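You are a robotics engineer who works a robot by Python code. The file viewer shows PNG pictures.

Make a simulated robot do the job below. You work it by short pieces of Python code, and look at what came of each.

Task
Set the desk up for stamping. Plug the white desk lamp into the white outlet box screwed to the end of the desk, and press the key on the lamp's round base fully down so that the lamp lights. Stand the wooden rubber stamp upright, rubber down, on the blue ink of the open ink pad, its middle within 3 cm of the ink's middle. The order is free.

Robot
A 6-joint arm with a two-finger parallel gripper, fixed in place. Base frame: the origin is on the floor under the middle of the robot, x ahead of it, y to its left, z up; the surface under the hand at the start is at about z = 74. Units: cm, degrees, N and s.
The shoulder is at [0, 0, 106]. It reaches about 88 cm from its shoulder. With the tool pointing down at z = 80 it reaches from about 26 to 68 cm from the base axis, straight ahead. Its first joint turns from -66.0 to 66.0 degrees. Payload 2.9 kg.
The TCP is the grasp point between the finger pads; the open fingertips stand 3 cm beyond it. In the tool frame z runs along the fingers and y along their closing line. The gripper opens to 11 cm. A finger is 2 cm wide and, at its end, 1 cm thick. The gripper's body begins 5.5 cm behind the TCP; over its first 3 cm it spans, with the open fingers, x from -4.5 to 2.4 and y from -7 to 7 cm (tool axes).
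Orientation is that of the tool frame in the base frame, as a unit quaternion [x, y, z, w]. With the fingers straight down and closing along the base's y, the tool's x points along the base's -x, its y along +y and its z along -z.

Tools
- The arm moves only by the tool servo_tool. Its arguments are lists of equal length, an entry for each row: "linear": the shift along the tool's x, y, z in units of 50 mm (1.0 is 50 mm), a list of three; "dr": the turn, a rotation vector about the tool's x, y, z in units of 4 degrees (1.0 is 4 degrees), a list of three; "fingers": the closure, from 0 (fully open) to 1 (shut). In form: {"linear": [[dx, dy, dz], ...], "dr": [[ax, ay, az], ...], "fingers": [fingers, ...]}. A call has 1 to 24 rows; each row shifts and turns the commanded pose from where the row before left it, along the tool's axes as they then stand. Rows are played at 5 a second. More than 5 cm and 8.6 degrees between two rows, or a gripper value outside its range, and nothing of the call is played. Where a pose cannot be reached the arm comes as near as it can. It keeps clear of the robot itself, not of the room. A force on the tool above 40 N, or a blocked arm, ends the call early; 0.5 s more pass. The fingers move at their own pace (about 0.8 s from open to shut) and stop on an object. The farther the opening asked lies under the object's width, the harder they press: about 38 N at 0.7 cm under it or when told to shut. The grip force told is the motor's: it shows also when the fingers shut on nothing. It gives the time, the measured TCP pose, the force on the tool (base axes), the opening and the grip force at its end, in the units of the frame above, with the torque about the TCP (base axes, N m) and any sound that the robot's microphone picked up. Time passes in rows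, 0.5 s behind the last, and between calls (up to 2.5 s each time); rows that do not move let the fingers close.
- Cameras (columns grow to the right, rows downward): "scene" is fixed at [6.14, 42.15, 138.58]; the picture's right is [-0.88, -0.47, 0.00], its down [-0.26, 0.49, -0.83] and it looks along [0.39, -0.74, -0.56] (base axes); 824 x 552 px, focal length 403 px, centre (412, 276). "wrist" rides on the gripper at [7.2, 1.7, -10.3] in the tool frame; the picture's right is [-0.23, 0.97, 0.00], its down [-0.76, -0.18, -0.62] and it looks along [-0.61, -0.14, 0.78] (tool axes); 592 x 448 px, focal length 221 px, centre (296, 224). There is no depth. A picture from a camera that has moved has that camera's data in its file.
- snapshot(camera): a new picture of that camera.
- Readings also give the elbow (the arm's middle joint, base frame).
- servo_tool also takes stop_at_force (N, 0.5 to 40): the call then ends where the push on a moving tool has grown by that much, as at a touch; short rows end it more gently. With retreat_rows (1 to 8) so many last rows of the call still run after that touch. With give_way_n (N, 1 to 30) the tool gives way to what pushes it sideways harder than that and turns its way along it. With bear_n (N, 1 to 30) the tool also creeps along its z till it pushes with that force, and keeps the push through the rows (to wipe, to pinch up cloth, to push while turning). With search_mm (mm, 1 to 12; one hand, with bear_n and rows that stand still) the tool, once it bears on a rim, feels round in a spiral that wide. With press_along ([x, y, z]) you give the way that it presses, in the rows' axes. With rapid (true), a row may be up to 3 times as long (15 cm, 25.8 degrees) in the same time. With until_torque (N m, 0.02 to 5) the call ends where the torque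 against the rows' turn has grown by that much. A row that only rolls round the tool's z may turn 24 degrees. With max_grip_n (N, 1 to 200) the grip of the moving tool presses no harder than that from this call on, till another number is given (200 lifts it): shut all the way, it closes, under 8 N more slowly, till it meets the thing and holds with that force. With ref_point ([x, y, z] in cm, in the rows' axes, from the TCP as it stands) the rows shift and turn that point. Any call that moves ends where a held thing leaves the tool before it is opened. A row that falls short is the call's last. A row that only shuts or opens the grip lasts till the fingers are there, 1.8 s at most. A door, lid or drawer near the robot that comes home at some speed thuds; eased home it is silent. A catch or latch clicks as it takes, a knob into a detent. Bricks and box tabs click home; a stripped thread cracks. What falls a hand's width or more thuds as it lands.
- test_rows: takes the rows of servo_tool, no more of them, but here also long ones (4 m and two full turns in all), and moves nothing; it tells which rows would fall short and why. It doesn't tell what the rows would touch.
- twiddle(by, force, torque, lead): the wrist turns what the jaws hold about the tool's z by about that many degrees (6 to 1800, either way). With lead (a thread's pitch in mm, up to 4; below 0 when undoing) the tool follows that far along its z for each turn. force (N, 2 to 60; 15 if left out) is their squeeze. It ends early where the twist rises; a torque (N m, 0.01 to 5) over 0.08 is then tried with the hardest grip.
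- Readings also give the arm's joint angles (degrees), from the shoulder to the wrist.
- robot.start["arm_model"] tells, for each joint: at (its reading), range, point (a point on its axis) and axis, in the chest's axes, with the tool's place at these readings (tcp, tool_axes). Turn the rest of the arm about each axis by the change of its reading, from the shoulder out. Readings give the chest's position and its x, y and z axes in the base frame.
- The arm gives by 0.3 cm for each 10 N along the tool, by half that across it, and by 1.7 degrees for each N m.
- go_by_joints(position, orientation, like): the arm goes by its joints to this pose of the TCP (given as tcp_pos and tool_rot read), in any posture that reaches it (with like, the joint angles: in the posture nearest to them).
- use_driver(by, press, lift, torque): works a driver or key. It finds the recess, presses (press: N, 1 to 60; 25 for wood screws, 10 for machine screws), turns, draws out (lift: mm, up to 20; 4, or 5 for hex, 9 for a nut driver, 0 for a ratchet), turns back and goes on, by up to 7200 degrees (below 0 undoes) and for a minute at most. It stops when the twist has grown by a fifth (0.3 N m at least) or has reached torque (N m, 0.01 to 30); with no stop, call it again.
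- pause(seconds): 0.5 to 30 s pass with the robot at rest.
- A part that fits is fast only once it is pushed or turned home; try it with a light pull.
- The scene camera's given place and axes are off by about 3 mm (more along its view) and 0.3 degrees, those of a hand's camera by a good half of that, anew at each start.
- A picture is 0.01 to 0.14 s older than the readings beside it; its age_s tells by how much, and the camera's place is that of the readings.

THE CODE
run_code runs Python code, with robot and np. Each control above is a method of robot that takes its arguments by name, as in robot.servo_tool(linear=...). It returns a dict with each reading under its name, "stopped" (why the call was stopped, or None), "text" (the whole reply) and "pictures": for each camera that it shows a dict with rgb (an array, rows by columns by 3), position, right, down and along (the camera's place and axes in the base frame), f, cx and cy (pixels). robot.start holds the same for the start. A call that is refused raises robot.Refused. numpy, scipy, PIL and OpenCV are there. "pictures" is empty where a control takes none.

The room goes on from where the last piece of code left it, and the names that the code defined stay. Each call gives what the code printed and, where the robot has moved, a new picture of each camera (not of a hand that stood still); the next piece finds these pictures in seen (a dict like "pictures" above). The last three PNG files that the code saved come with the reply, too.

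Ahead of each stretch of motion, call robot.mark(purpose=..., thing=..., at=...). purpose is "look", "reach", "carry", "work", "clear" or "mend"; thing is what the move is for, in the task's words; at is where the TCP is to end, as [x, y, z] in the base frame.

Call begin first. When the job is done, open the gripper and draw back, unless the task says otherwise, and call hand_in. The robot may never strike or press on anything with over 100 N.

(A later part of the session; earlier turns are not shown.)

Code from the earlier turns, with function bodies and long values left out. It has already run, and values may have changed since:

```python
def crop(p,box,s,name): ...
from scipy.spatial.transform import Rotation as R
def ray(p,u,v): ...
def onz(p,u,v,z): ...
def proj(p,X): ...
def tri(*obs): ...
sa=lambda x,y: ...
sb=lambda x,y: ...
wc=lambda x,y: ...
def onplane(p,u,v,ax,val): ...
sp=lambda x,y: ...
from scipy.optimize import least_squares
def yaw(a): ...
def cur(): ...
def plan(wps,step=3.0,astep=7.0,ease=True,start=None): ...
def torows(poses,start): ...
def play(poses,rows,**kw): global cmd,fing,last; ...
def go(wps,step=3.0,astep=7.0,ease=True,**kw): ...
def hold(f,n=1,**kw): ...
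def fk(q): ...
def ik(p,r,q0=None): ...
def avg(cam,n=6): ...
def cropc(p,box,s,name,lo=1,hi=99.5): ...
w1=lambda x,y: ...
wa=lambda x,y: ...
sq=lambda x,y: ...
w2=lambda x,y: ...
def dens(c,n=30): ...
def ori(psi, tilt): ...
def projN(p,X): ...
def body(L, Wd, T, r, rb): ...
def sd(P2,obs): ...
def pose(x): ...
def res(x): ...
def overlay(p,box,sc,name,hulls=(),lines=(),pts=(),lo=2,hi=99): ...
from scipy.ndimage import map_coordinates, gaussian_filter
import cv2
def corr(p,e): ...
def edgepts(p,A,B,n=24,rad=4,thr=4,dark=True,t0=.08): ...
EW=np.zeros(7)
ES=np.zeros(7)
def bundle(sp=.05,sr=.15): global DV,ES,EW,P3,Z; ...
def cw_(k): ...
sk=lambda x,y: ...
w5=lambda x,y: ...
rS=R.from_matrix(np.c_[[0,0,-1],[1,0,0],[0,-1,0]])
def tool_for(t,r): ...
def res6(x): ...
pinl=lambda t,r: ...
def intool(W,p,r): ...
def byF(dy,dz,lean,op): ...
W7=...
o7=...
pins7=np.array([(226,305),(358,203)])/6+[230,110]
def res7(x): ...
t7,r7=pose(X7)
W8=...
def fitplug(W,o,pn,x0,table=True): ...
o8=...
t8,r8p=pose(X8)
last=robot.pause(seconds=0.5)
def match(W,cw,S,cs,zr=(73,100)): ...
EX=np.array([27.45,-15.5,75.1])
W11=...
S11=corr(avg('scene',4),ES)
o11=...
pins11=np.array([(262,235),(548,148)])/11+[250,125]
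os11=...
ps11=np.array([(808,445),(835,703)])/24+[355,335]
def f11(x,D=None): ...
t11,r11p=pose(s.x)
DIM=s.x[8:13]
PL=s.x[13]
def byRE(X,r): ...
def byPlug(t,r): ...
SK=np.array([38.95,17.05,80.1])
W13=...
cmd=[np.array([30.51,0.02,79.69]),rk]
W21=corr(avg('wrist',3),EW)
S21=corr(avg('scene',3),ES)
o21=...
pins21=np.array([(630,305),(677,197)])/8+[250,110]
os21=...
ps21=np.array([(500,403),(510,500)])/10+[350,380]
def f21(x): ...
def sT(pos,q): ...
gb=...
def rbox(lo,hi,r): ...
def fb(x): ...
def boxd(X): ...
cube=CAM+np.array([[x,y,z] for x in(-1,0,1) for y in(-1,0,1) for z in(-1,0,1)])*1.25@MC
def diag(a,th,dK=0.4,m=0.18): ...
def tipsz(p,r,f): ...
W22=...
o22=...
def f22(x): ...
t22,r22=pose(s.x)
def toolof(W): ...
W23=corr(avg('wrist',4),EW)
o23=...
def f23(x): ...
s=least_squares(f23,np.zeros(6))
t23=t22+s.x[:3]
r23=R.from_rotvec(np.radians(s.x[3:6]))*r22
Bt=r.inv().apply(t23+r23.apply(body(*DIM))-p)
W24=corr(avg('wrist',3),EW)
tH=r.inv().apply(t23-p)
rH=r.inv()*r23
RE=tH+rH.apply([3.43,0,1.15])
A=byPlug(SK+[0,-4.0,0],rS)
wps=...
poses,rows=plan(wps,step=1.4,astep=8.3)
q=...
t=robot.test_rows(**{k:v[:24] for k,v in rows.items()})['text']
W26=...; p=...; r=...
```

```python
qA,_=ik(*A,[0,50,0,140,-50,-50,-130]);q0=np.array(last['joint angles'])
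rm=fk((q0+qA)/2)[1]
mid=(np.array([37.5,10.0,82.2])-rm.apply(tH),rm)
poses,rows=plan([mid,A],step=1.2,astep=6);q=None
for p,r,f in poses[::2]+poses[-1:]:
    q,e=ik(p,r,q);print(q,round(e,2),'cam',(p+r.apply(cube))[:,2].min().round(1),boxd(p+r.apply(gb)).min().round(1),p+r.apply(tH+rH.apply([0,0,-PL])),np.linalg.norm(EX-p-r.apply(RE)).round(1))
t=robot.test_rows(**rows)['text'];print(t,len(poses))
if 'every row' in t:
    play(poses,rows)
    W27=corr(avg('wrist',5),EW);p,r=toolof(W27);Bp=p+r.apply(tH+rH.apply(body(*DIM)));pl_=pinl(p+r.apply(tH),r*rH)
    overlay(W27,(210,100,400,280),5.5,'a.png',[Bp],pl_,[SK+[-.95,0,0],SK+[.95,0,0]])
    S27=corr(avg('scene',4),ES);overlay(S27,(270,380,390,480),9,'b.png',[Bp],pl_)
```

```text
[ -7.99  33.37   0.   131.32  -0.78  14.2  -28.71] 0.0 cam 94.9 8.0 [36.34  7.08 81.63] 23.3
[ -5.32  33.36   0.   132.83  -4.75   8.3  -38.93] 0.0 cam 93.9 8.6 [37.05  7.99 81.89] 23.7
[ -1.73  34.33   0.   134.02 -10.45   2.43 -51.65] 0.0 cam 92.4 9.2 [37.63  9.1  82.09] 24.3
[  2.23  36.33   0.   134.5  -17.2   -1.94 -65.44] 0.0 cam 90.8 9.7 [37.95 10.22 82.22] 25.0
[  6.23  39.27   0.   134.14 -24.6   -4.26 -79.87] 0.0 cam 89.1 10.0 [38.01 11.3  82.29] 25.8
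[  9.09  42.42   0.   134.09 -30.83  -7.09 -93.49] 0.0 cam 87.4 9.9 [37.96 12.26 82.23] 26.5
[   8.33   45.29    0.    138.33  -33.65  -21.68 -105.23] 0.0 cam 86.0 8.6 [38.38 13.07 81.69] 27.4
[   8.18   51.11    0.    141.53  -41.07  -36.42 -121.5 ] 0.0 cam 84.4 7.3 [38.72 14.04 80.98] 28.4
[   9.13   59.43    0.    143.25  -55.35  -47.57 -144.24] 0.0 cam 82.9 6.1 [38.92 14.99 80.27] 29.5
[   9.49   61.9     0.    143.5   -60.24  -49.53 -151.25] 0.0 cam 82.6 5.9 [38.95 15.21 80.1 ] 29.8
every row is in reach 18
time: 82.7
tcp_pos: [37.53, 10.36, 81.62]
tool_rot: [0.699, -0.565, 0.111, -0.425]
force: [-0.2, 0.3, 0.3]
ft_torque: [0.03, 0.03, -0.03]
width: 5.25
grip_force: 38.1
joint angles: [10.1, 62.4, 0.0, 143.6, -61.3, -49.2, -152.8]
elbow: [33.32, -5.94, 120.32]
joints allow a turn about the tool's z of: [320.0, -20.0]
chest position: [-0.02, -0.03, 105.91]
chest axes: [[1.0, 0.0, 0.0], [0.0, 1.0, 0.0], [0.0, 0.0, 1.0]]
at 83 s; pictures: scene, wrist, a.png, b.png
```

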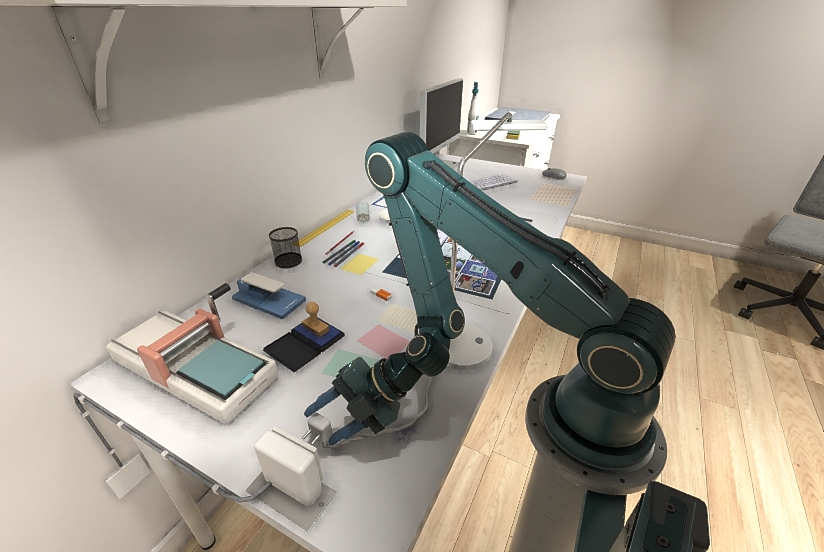

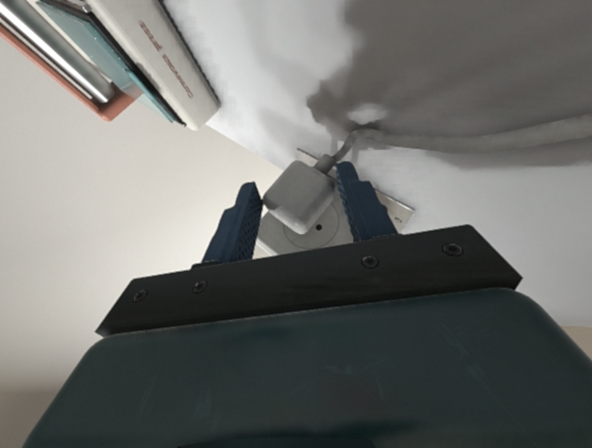

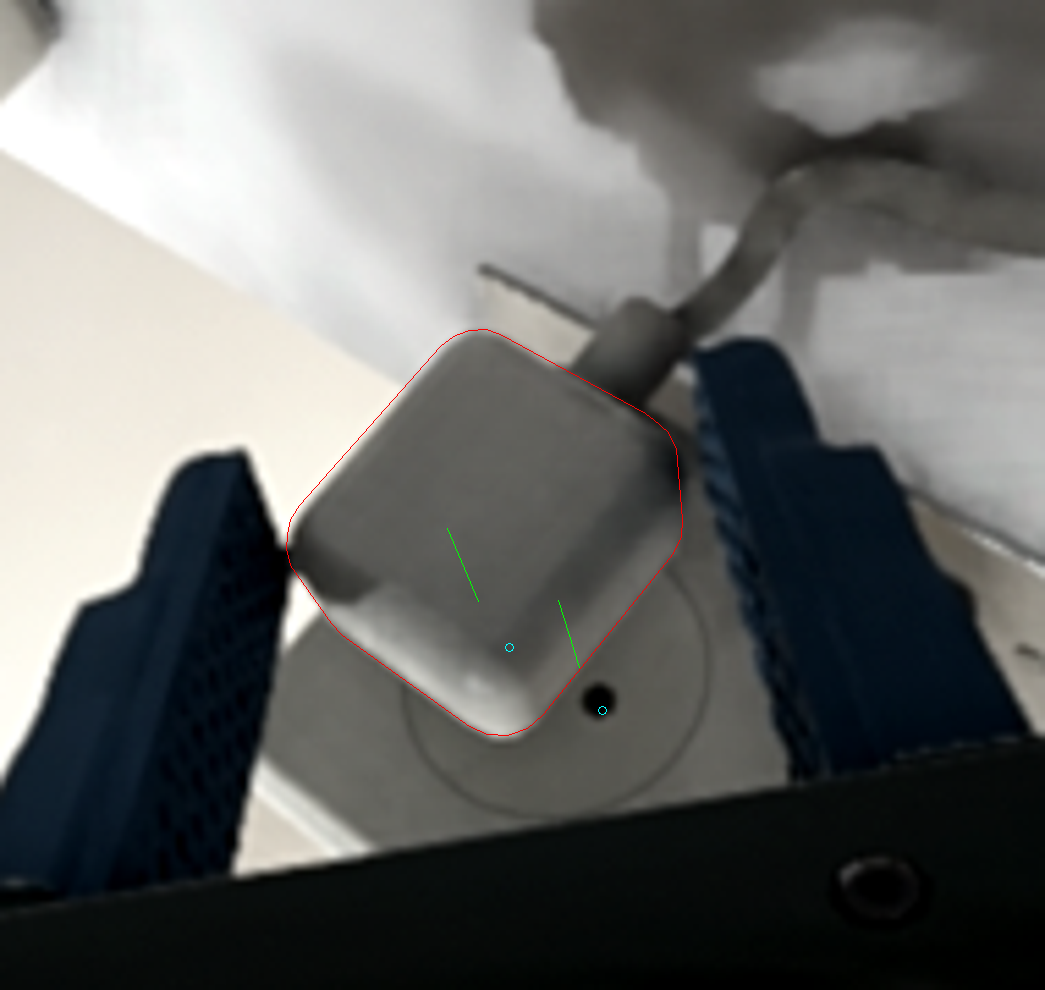

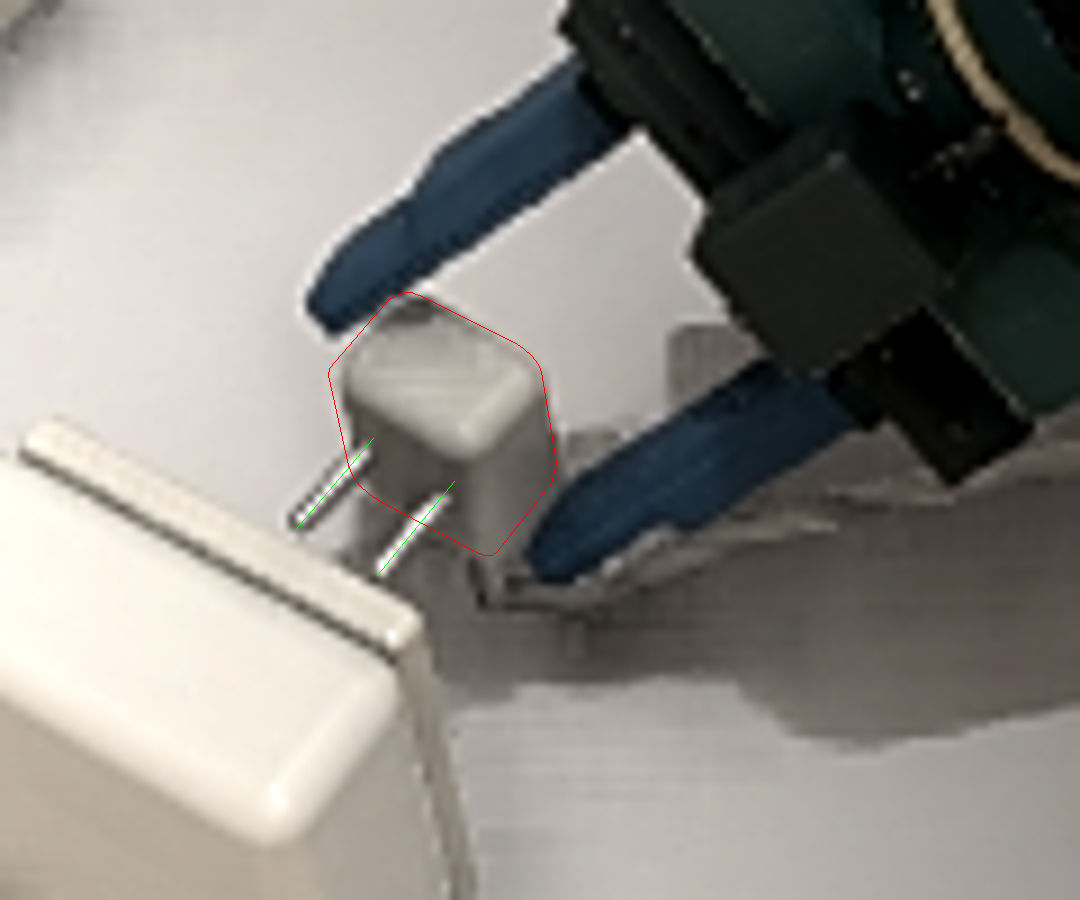

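```python
def blob(W,u,v,rad=6):
    g=W['rgb'].astype(float).mean(2);ys,xs=np.mgrid[int(v)-rad:int(v)+rad+1,int(u)-rad:int(u)+rad+1];a=g[ys,xs];w=np.clip((np.median(a)+a.min())/2+5-a,0,None)
    return (xs*w).sum()/w.sum()+.5,(ys*w).sum()/w.sum()+.5
h1,h2=blob(W13,271.7,116),blob(W13,296.6,108);print(h1,h2)
def ringpts(W,C,rad,angs):
    g=W['rgb'].astype(float).mean(2);out=[]
    for a in np.radians(angs):
        rr=np.linspace(rad-.35,rad+.35,29);q=projN(W,C+rr[:,None]*np.array([np.cos(a),0,np.sin(a)]));v=map_coordinates(g,[q[:,1]-.5,q[:,0]-.5],order=3)
        v=v-np.linspace(v[0],v[-1],29);i=v.argmin()
        if 2<i<26 and -25<v[i]<-3 or (2<i<26 and v[i]<-3 and W is W13):out.append(q[i])
    return np.array(out)
for y in(16.9,17.05,17.2):
    a,b=onplane(W13,*h1,1,y),onplane(W13,*h2,1,y);print(y,a,b,np.linalg.norm(a-b))
a,b=onplane(W13,*h1,1,17.05),onplane(W13,*h2,1,17.05);C=(a+b)/2
rp=np.array([onplane(W13,*q,1,17.05) for q in ringpts(W13,C,2.5,np.arange(0,360,15))]);rad=np.linalg.norm(rp-C,axis=1);print(rad.round(2));RR=rad.mean()*1.9/np.linalg.norm(a-b);print('ring',RR)
h=blob(W27,319,227.3,5);print(h,onplane(W27,*h,1,17.05))
C0=onplane(W27,*h,1,17.05)+[.95,0,0]
rq=np.array([(405,700),(420,750),(455,790),(510,815),(580,815),(640,790),(685,745),(708,680),(703,620),(675,572)])/5.5+[210,100]
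angs=[np.degrees(np.arctan2(*(onplane(W27,*q,1,17.05)-C0)[[2,0]])) for q in rq];print(np.round(angs))
rq2=ringpts(W27,C0,RR,np.r_[np.arange(55,100,5),np.arange(135,225,5)]);print(len(rq2))
def fs(x):
    return np.r_[(proj(W27,x-[.95,0,0])-h)*2,[(np.linalg.norm(onplane(W27,*q,1,x[1])-x)-RR)*11.5 for q in rq2]]
s=least_squares(fs,C0,loss='soft_l1',f_scale=.3);print('socket',s.x,s.fun.round(1));SK27=s.x
p,r=toolof(W27);print('plug',p+r.apply(tH),np.degrees((r*rH*rS.inv()).as_rotvec()),p,cmd[0])
overlay(W26,(250,145,350,245),10,'a.png',lo=10,hi=90);overlay(W27,(250,145,350,245),10,'b.png',lo=10,hi=90);overlay(S27,(295,405,340,450),22,'c.png')
```

```text
(np.float64(271.6547581903276), np.float64(116.16302652106084)) (np.float64(296.7226048841578), np.float64(108.1102066374452))
16.9 [38.2  16.9  80.46] [40.05 16.9  80.45] 1.8555044231367797
17.05 [38.17 17.05 80.3 ] [40.05 17.05 80.29] 1.878442047877882
17.2 [38.15 17.2  80.15] [40.05 17.2  80.14] 1.9013796726189778
[2.45 2.43 2.43 2.43 2.43 2.43 2.43 2.43 2.43 2.43 2.45 2.45 2.45 2.45
 2.42 2.45 2.45 2.42 2.45 2.45 2.45 2.45 2.45 2.45]
ring 2.466052756005511
(np.float64(318.86171113934773), np.float64(227.42714951291825)) [38.15 17.05 80.  ]
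[  48.   69.   91.  113.  138.  161. -176. -150. -126. -104.]
25
socket [39.13 17.19 79.99] [ 0.2  0.5 -0.1 -0.1 -0.1  0.1  0.1 -0.2 -0.2 -0.3  0.   1.9  2.2  2.5
  3.1 -0.1 -0.1 -0.1 -0.  -0.3 -0.   0.   0.   0.1 -0.2 -0.2  0.1]
plug [39.06 13.1  80.2 ] [ 0.24 -0.12  0.01] [37.66 10.55 81.59] [37.56 10.5  81.5 ]
at 83 s; pictures: a.png, b.png, c.png
```

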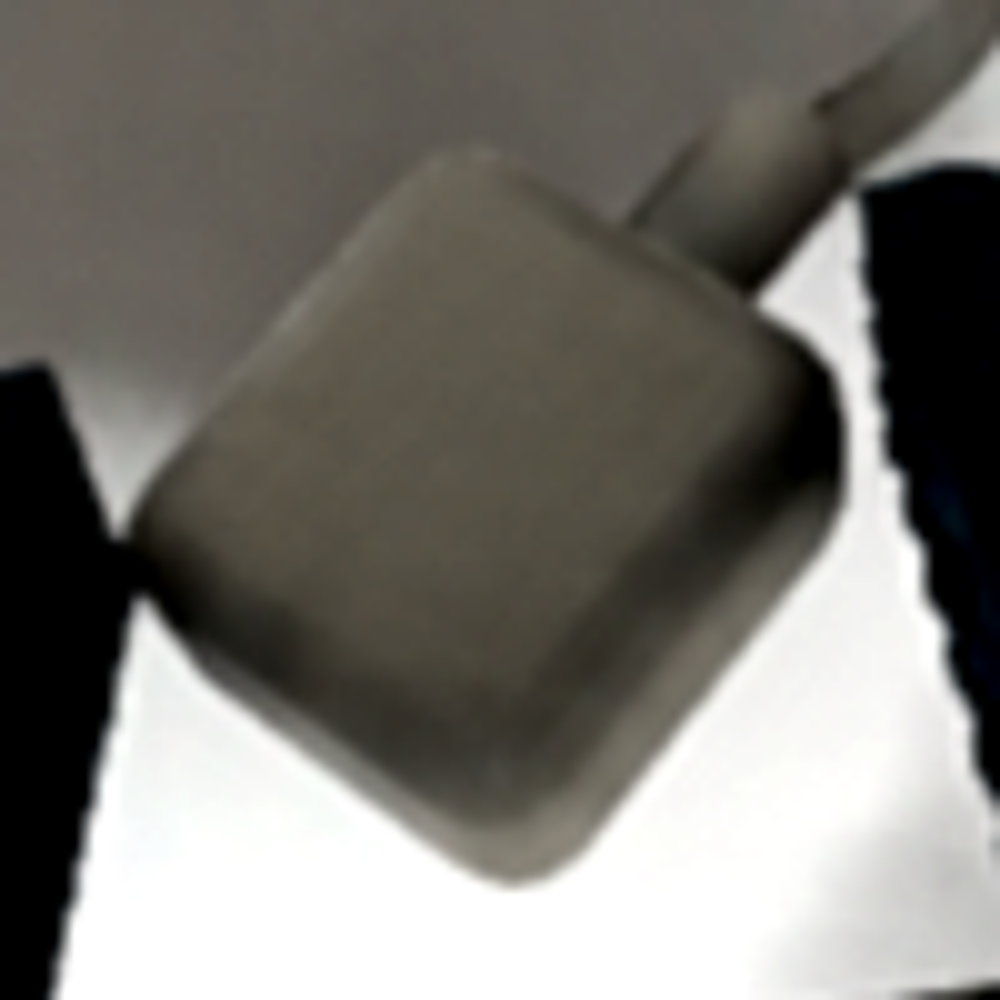

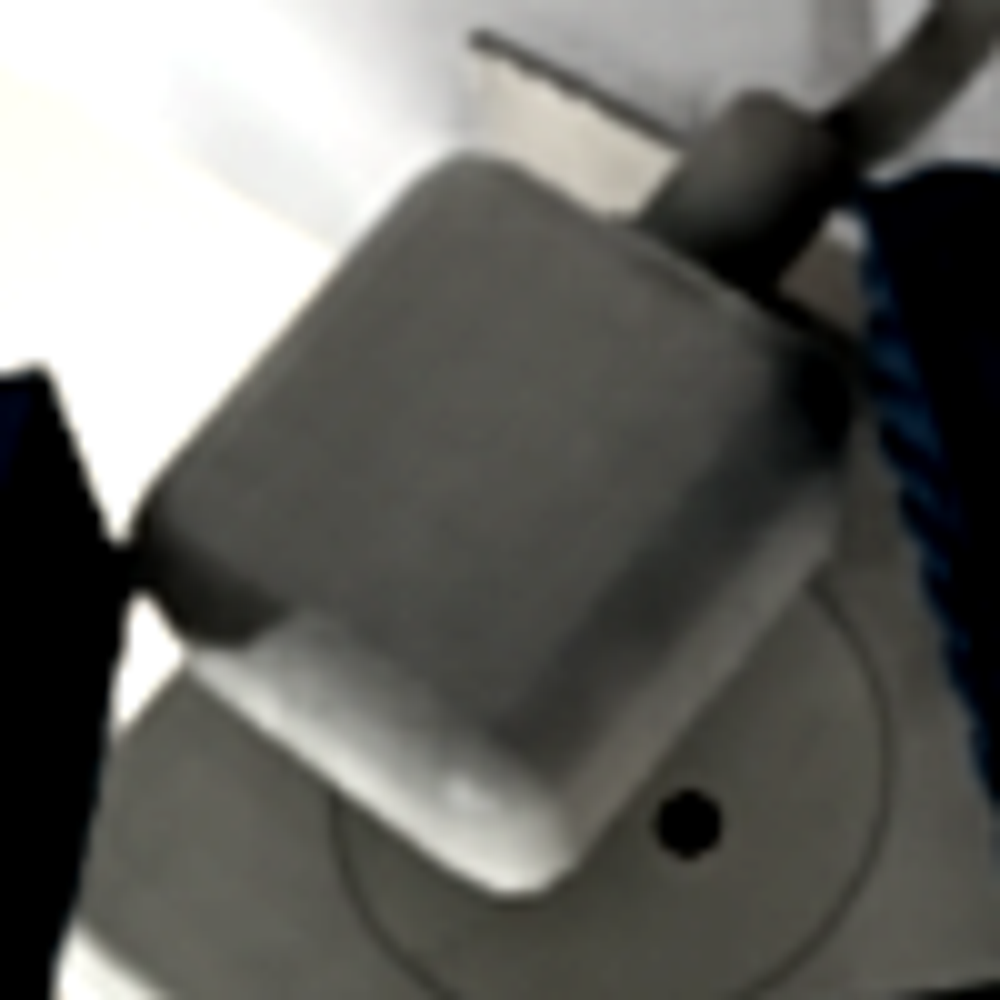

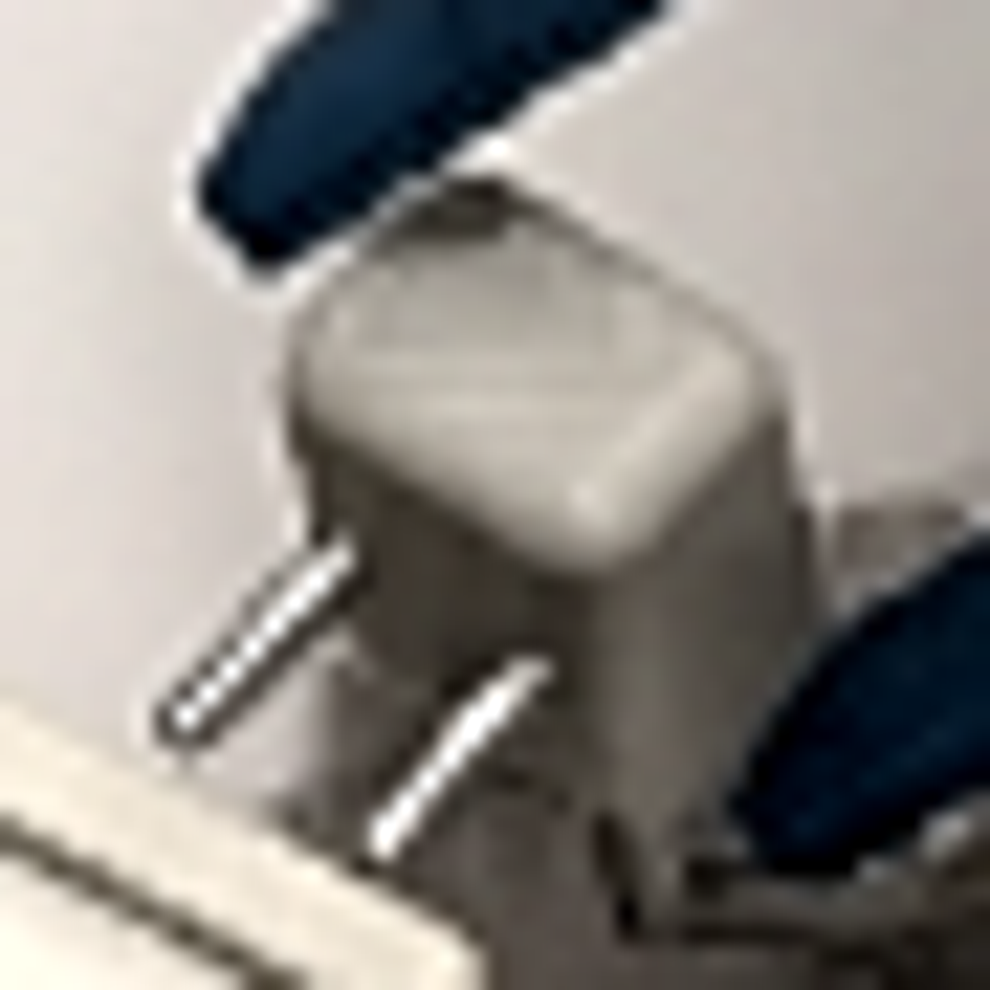

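```python
oH=np.array([(135,520),(175,450),(260,355),(350,250),(420,175),(470,150),(520,165),(600,212),(780,315),(825,360),(847,440),(838,520),(760,630),(670,742),(585,845),(520,886),(460,867),(380,810),(290,745),(205,678),(165,630)])/10+[250,145]
oS27=np.array([(290,380),(315,305),(390,225),(470,180),(530,195),(640,260),(750,325),(785,385),(805,520),(820,620),(305,480)])/22+[295,405]
pS27=np.array([(388,832),(188,715)])/22+[295,405]
p23,r23t=toolof(W23);p27,r27t=toolof(W27)
def shp(x): return rbox(np.array([-x[0]/2,-x[1]/2,0]),np.array([x[0]/2,x[1]/2,x[2]]),x[3]),np.array([[x[5],-.95,-x[4]+.2],[x[5],.95,-x[4]+.2]])
def dp(t,r,x): return t+x[:3],R.from_rotvec(np.radians(x[3:6]))*r
def fall(x):
    B,T=shp(x[:6]);out=[(x[:6]-[4,3.5,2.2,.55,1.9,0])/[.03,.03,.2,.2,.1,.03]]
    def add(W,t,r,o,pn=None,off=np.zeros(3)):
        out.append(sd(projN(W,t+off+r.apply(B)),o)/.4)
        if pn is not None: out.append((projN(W,t+off+r.apply(T))-pn).ravel()/.3)
    t,r=dp(t11,r11p,x[6:12]);add(W11,t,r,o11,pins11);add(S11,t,r,os11,ps11,x[12:15])
    t,r=dp(t22,r22,x[15:21]);add(W22,t,r,o22);add(W21,t,r,o21,pins21,x[21:24]);add(S21,t,r,os21,ps21,x[24:27])
    th,rh=dp(tH,rH,x[27:33]);out.append(np.degrees((r23t*rh*r.inv()).as_rotvec())/.8)
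    add(W27,p27+r27t.apply(th),r27t*rh,oH);add(S27,p27+r27t.apply(th),r27t*rh,oS27,pS27,x[33:36])
    t,r=dp(t7,r7,x[36:42]);add(W7,t,r,o7,pins7)
    t,r=dp(t8,r8p,x[42:48]);add(W8,t,r,o8,np.array([(193,268),(337,185)])/6+[230,110])
    out.append(np.r_[x[12:15],x[21:27],x[33:36]]/.2);out.append([rh.apply([0,0,1])[1]/.015])
    return np.concatenate(out)
s=least_squares(fall,np.r_[4,3.5,2.2,.55,1.9,0,np.zeros(42)],loss='soft_l1',diff_step=None);sg=np.sqrt(np.diag(np.linalg.inv(s.jac.T@s.jac)))
print(s.x[:6],s.cost,len(s.fun),'\n',s.x[27:33],sg[27:33],s.x[33:36])
BB,TT=shp(s.x[:6]);tH2,rH2=dp(tH,rH,s.x[27:33]);SH=s.x[:6]
t,r=p27+r27t.apply(tH2),r27t*rH2;print('face',t,'tips',t+r.apply(TT),np.degrees((r*rS.inv()).as_rotvec()))
print('finger corners',rH2.inv().apply(np.array([[-1.02,2.7,3.1],[-1.02,-2.6,3.1]])-tH2))
overlay(W27,(250,145,350,245),9,'a.png',[t+r.apply(BB)],[],list(t+r.apply(TT)),lo=10,hi=90)
```

```text
[ 3.97  3.52  2.38  0.56  1.82 -0.01] 47.17938160779123 183 
 [-0.33 -0.01  0.23  0.72  2.52  1.16] [0.05 0.02 0.08 0.65 0.92 0.62] [-0.07 -0.13 -0.09]
face [39.1  13.5  80.17] tips [[38.23 15.17 80.17]
 [40.13 15.08 80.17]] [-0.54 -0.22 -2.74]
finger corners [[ 2.1  -1.67  0.66]
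 [-1.7   2.03  0.52]]
at 83 s; pictures: a.png
```

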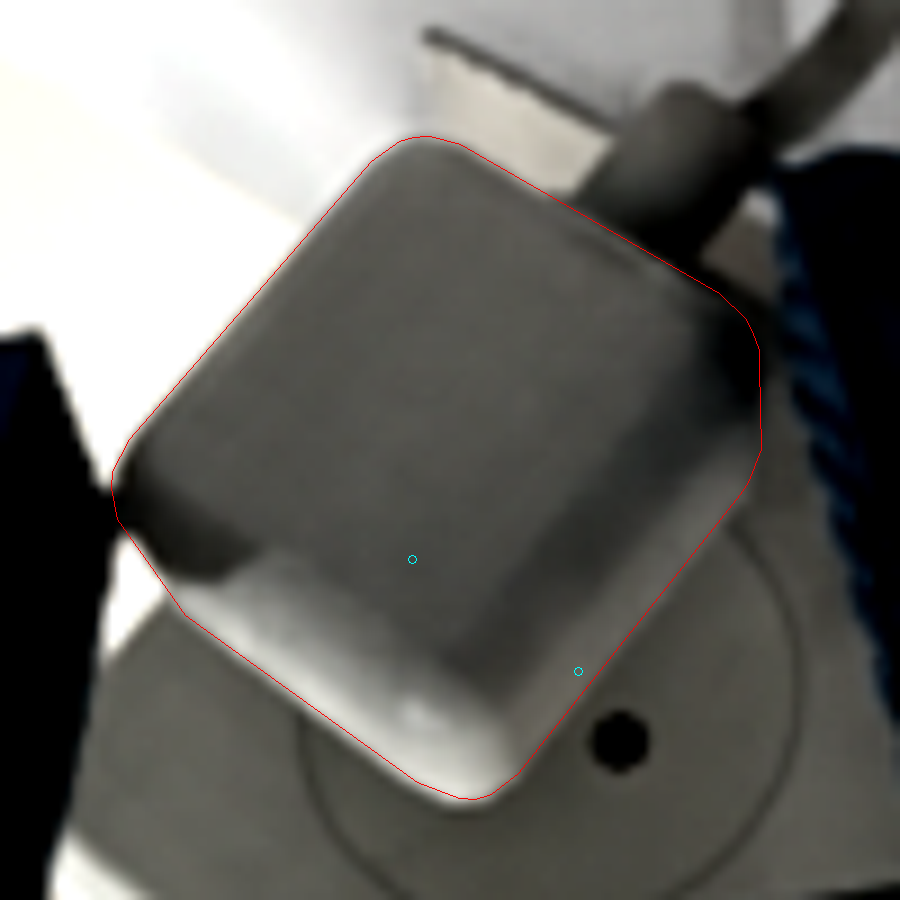

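```python
tH,rH=tH2,rH2;PL=SH[4];RE=tH+rH.apply([3.43,0,1.4])
off=cmd[0]-p27
rS2=R.from_euler('z',-0.4,degrees=True)*rS
T1=byPlug(SK27+[0,-PL-0.3,0],rS2);T2=byPlug(SK27,rS2);print(ik(*T1),ik(*T2))
robot.mark(purpose='work',thing="white desk lamp's plug into the white outlet box",at=T2[0].round(1).tolist())
poses,rows=plan([(T1[0]+off,T1[1])],step=0.4,astep=1.5)
t=robot.test_rows(**rows)['text'];print(t)
def lookplug(name='a.png'):
    W=corr(avg('wrist',5),EW);p,r=toolof(W);t,rr=p+r.apply(tH),r*rH
    overlay(W,(240,140,360,260),8,name,[t+rr.apply(BB)],[SK27+RR*np.c_[np.cos(np.linspace(0,6.3,60)),np.zeros(60),np.sin(np.linspace(0,6.3,60))]],list(t+rr.apply(TT)),lo=10,hi=90)
    rq=ringpts(W,SK27,RR,np.r_[np.arange(55,100,4),np.arange(135,225,4)])
    if len(rq)>8:
        s=least_squares(lambda x:[(np.linalg.norm(onplane(W,*q,1,SK27[1])[[0,2]]-x)-RR)*12 for q in rq],SK27[[0,2]],loss='cauchy',f_scale=.3);print('socket xz',s.x,len(rq),np.median(np.abs(s.fun)).round(2))
    print('face',t,'tips',(t+rr.apply(TT)).mean(0),np.degrees((rr*rS.inv()).as_rotvec()));return W
if 'every row' in t:
    play(poses,rows,stop_at_force=4);W28=lookplug()
```

```text
(array([   7.12,   61.61,    0.  ,  141.9 ,  -59.04,  -48.21, -148.74]), 5.379836093129444e-14) (array([   2.07,   61.07,    0.  ,  141.4 ,  -57.03,  -51.61, -143.53]), 2.6276632980634805e-12)
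every row is in reach
time: 84.3
tcp_pos: [37.6, 11.91, 81.39]
tool_rot: [0.707, -0.554, 0.096, -0.43]
force: [-0.8, -0.7, 0.0]
ft_torque: [-0.04, 0.0, -0.04]
width: 5.25
grip_force: 38.6
joint angles: [7.8, 62.2, 0.0, 142.1, -60.0, -48.2, -150.0]
elbow: [33.6, -4.36, 120.63]
joints allow a turn about the tool's z of: [320.0, -20.0]
chest position: [-0.02, -0.03, 105.91]
chest axes: [[1.0, 0.0, 0.0], [0.0, 1.0, 0.0], [0.0, 0.0, 1.0]]
socket xz [39.02 80.05] 35 0.11
face [39.02 15.02 80.04] tips [39.04 16.64 80.06] [ 0.18  0.05 -0.6 ]
at 84 s; pictures: scene, wrist, a.png
```

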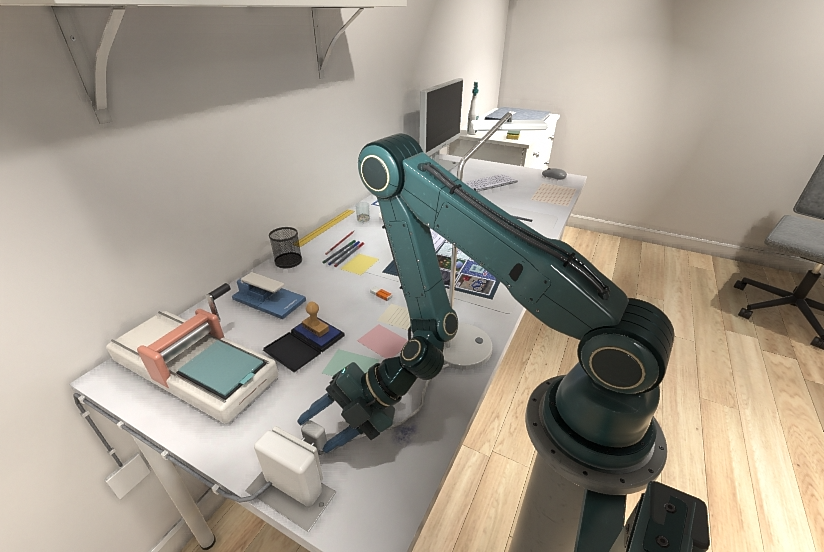

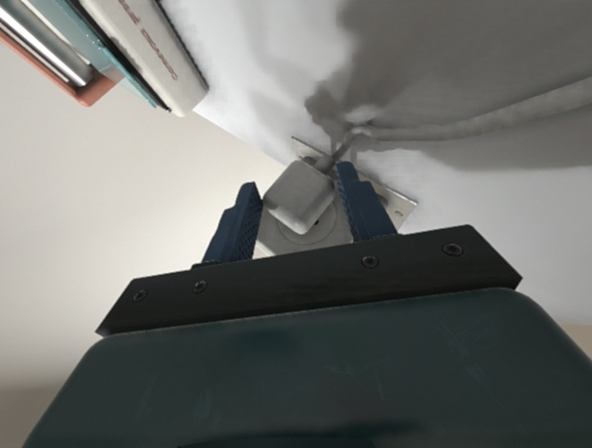

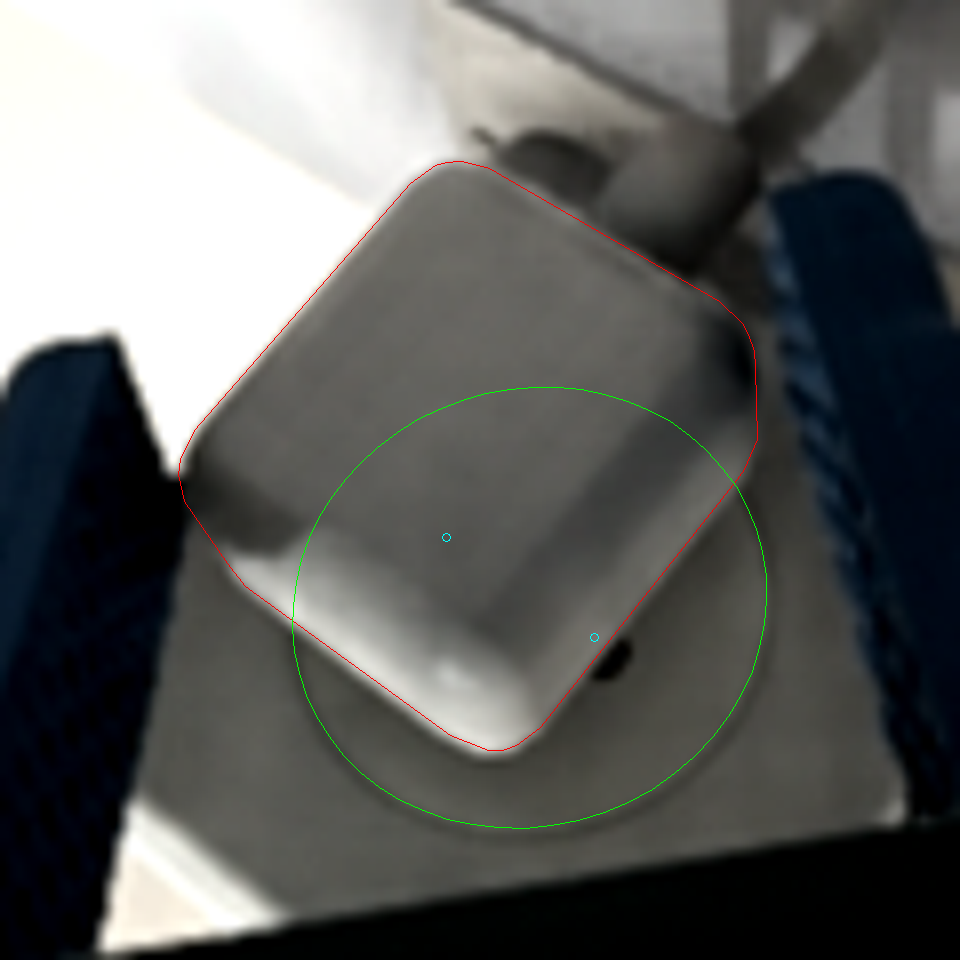

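```python
c0=cmd[0].copy();rk=cmd[1];pm0=cur()[0]
go([(c0+[0,2.4,0],rk)],step=0.15,ease=False,stop_at_force=10)
if last['stopped']: cmd=[c0+[0,cur()[0][1]-pm0[1],0],rk]
W29=lookplug()
```

```text
time: 87.7
tcp_pos: [37.66, 13.35, 81.41]
tool_rot: [0.707, -0.553, 0.101, -0.43]
force: [-0.1, -0.5, 2.8]
ft_torque: [0.05, -0.01, 0.02]
width: 5.25
grip_force: 37.6
joint angles: [4.1, 62.2, 0.0, 142.1, -59.6, -51.2, -147.7]
elbow: [33.8, -2.42, 120.63]
joints allow a turn about the tool's z of: [320.0, -20.0]
chest position: [-0.02, -0.03, 105.91]
chest axes: [[1.0, 0.0, 0.0], [0.0, 1.0, 0.0], [0.0, 0.0, 1.0]]
stopped in row 15: the force on the tool changed by as much as was asked; the commanded pose now lies on the row's line, as far along as the tool got
socket xz [38.99 80.08] 29 0.21
face [38.95 16.58 80.07] tips [38.97 18.2  80.08] [ 0.07 -0.22 -0.71]
at 88 s; pictures: scene, wrist, a.png
```

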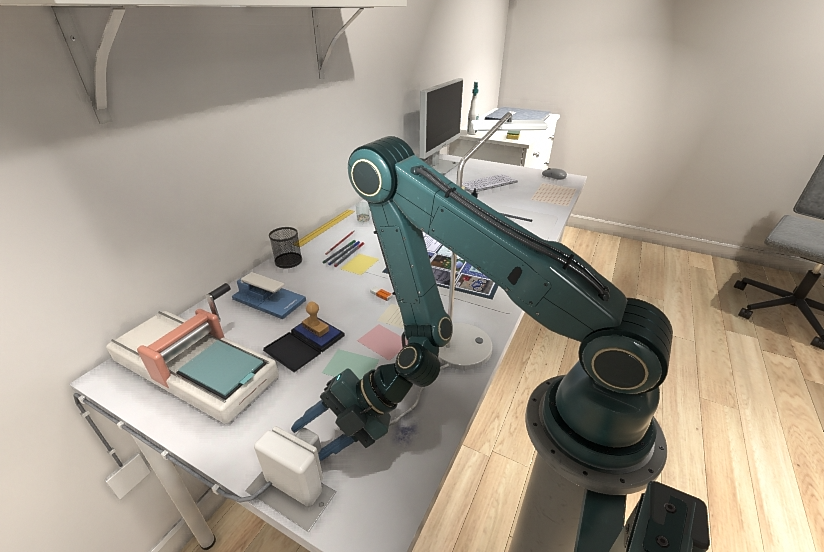

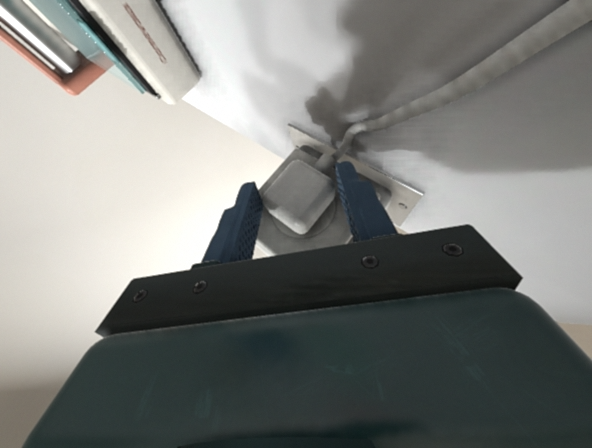

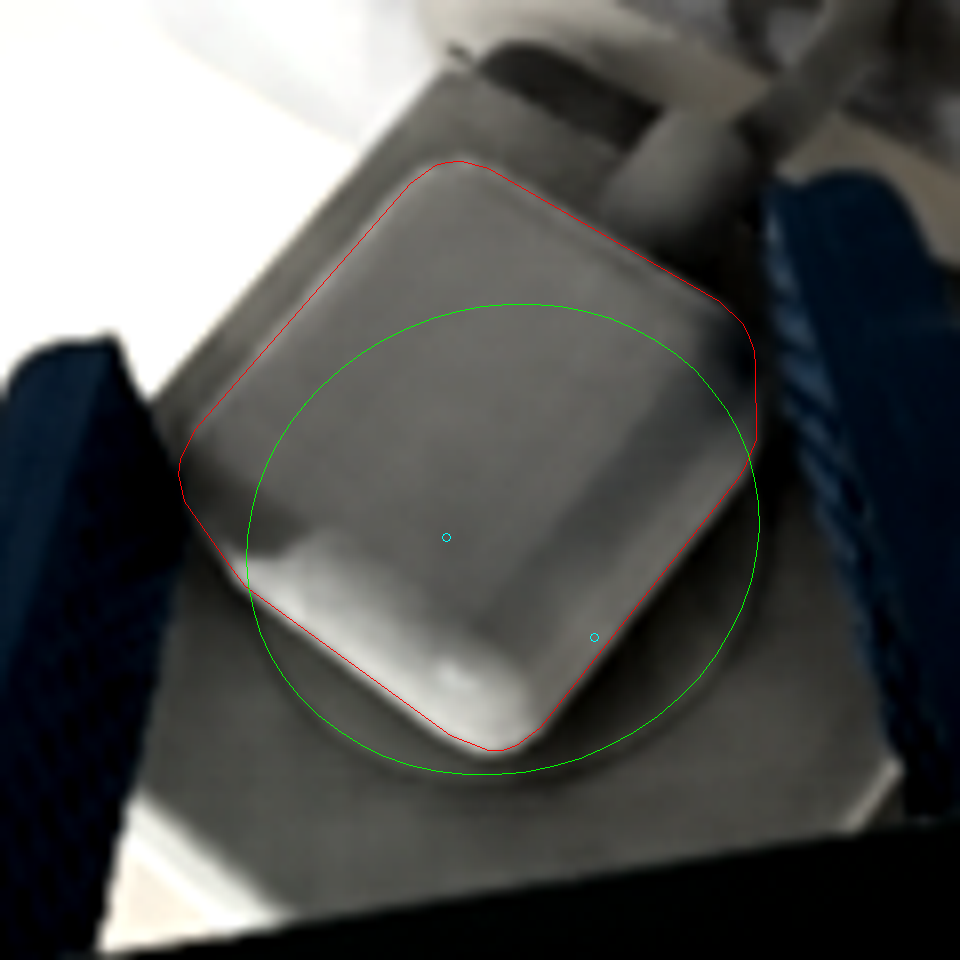

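```python
c0=cmd[0].copy();pm0=cur()[0]
go([(c0+[0,1.3,0.02],rk)],step=0.1,ease=False,stop_at_force=30)
if last['stopped']: cmd=[c0+[0,cur()[0][1]-pm0[1],0],rk]
W30=lookplug();S30=corr(avg('scene',4),ES);overlay(S30,(270,400,350,480),11,'b.png')
```

```text
time: 90.9
tcp_pos: [37.6, 13.97, 81.32]
tool_rot: [0.704, -0.556, 0.106, -0.429]
force: [-0.8, -20.2, 3.2]
ft_torque: [-0.1, -0.14, -0.19]
width: 5.26
grip_force: 37.4
joint angles: [2.2, 62.0, 0.0, 142.0, -58.7, -53.2, -145.6]
elbow: [33.68, -1.42, 120.72]
joints allow a turn about the tool's z of: [310.0, -30.0]
chest position: [-0.03, -0.06, 105.91]
chest axes: [[1.0, 0.0, 0.0001], [0.0, 1.0, 0.0004], [-0.0001, -0.0004, 1.0]]
socket xz [39.06 80.01] 22 0.17
face [39.03 16.99 79.98] tips [39.06 18.61 79.98] [-0.29 -0.27 -1.17]
at 91 s; pictures: scene, wrist, a.png, b.png
```

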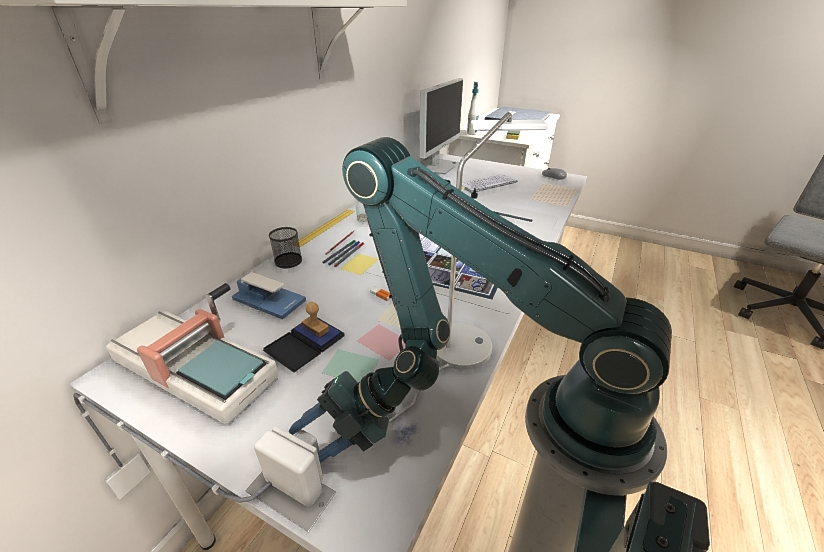

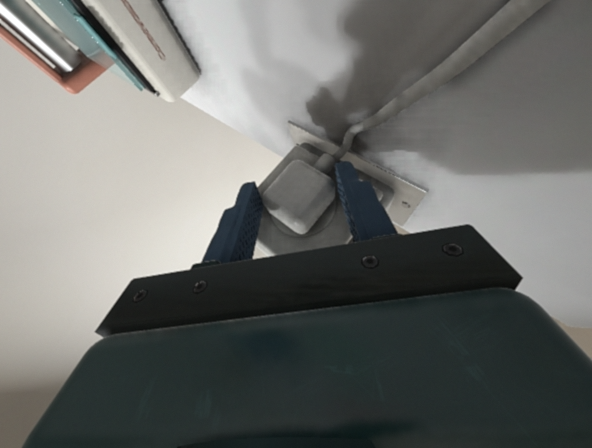

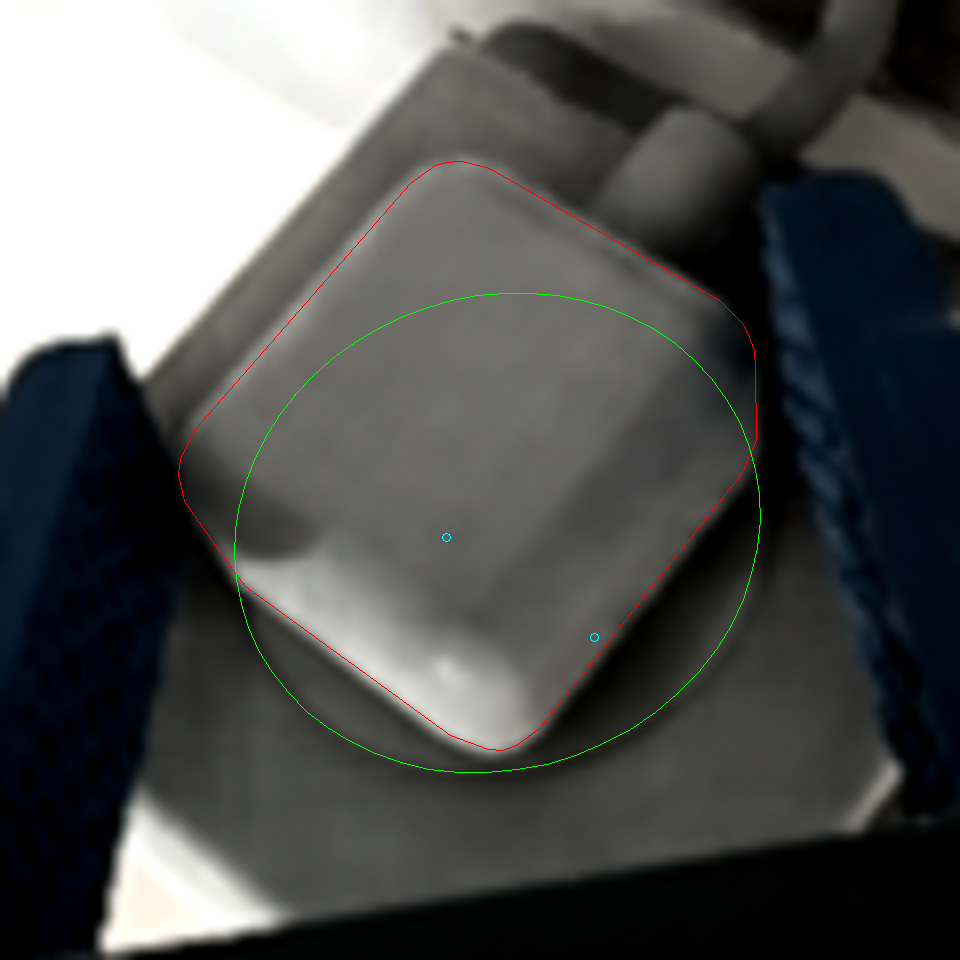

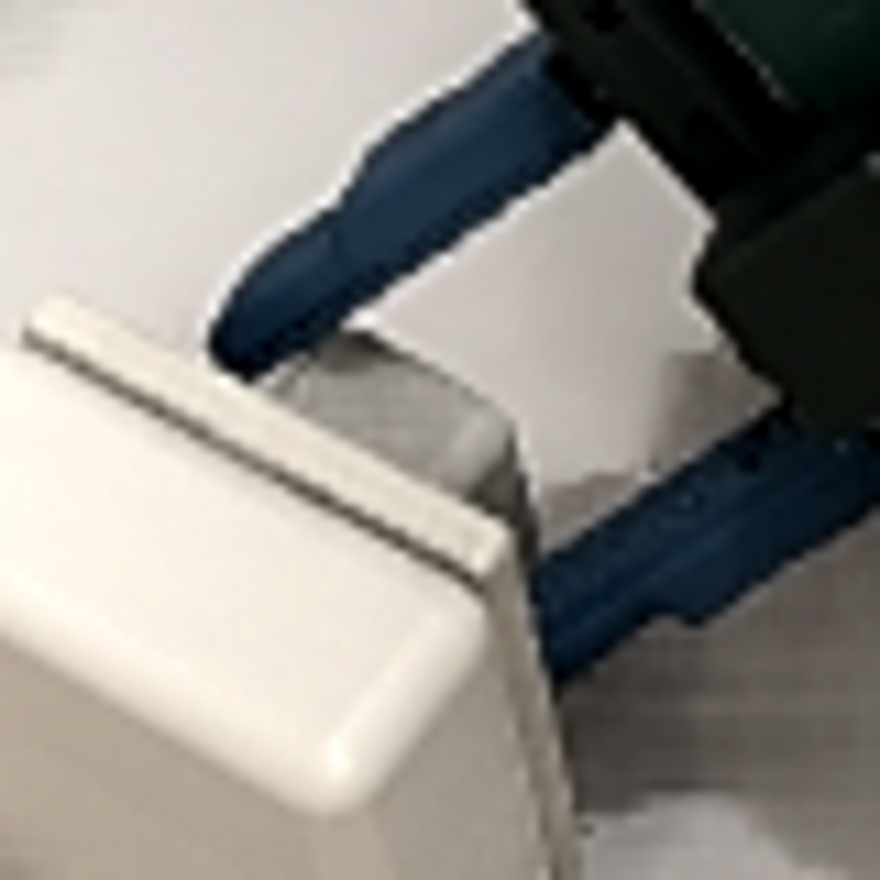

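```python
c0=cmd[0].copy();pm0=cur()[0]
go([(c0+[0,0.4,0],rk)],step=0.1,ease=False)
W31=lookplug()
def shift(Wa,Wb,box):
    a,b=[cv2.cvtColor(W['rgb'][box[1]:box[3],box[0]:box[2]],cv2.COLOR_RGB2GRAY).astype(np.float32) for W in(Wa,Wb)]
    M=np.eye(2,3,dtype=np.float32)
    try: cv2.findTransformECC(a,b,M,cv2.MOTION_TRANSLATION,(3,100,1e-5),None,1)
    except Exception as e: return None
    return M[:,2]
S31=corr(avg('scene',4),ES);overlay(S31,(270,400,350,480),11,'b.png')
print('plug in scene',shift(S30,S31,(302,427,321,440)),'finger',shift(S30,S31,(288,405,320,428)),'plate corner in wrist',shift(W30,W31,(285,135,312,156)))
```

```text
time: 92.1
tcp_pos: [37.79, 14.16, 81.41]
tool_rot: [0.705, -0.556, 0.107, -0.428]
force: [-0.4, -27.2, -0.3]
ft_torque: [-0.2, -0.16, -0.2]
width: 5.24
grip_force: 37.3
joint angles: [1.4, 61.6, 0.0, 141.9, -57.6, -53.8, -144.2]
elbow: [33.71, -0.86, 121.14]
joints allow a turn about the tool's z of: [310.0, -30.0]
chest position: [-0.02, -0.07, 105.91]
chest axes: [[1.0, 0.0, 0.0], [0.0, 1.0, 0.0005], [0.0, -0.0005, 1.0]]
heard: snap
socket xz [39.06 80.04] 26 0.3
face [39.11 17.22 79.99] tips [39.15 18.84 79.98] [-0.66 -0.48 -1.33]
plug in scene [-1.05  1.07] finger [-1.08  1.  ] plate corner in wrist [-0.11 -1.15]
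at 92 s; pictures: scene, wrist, a.png, b.png
```

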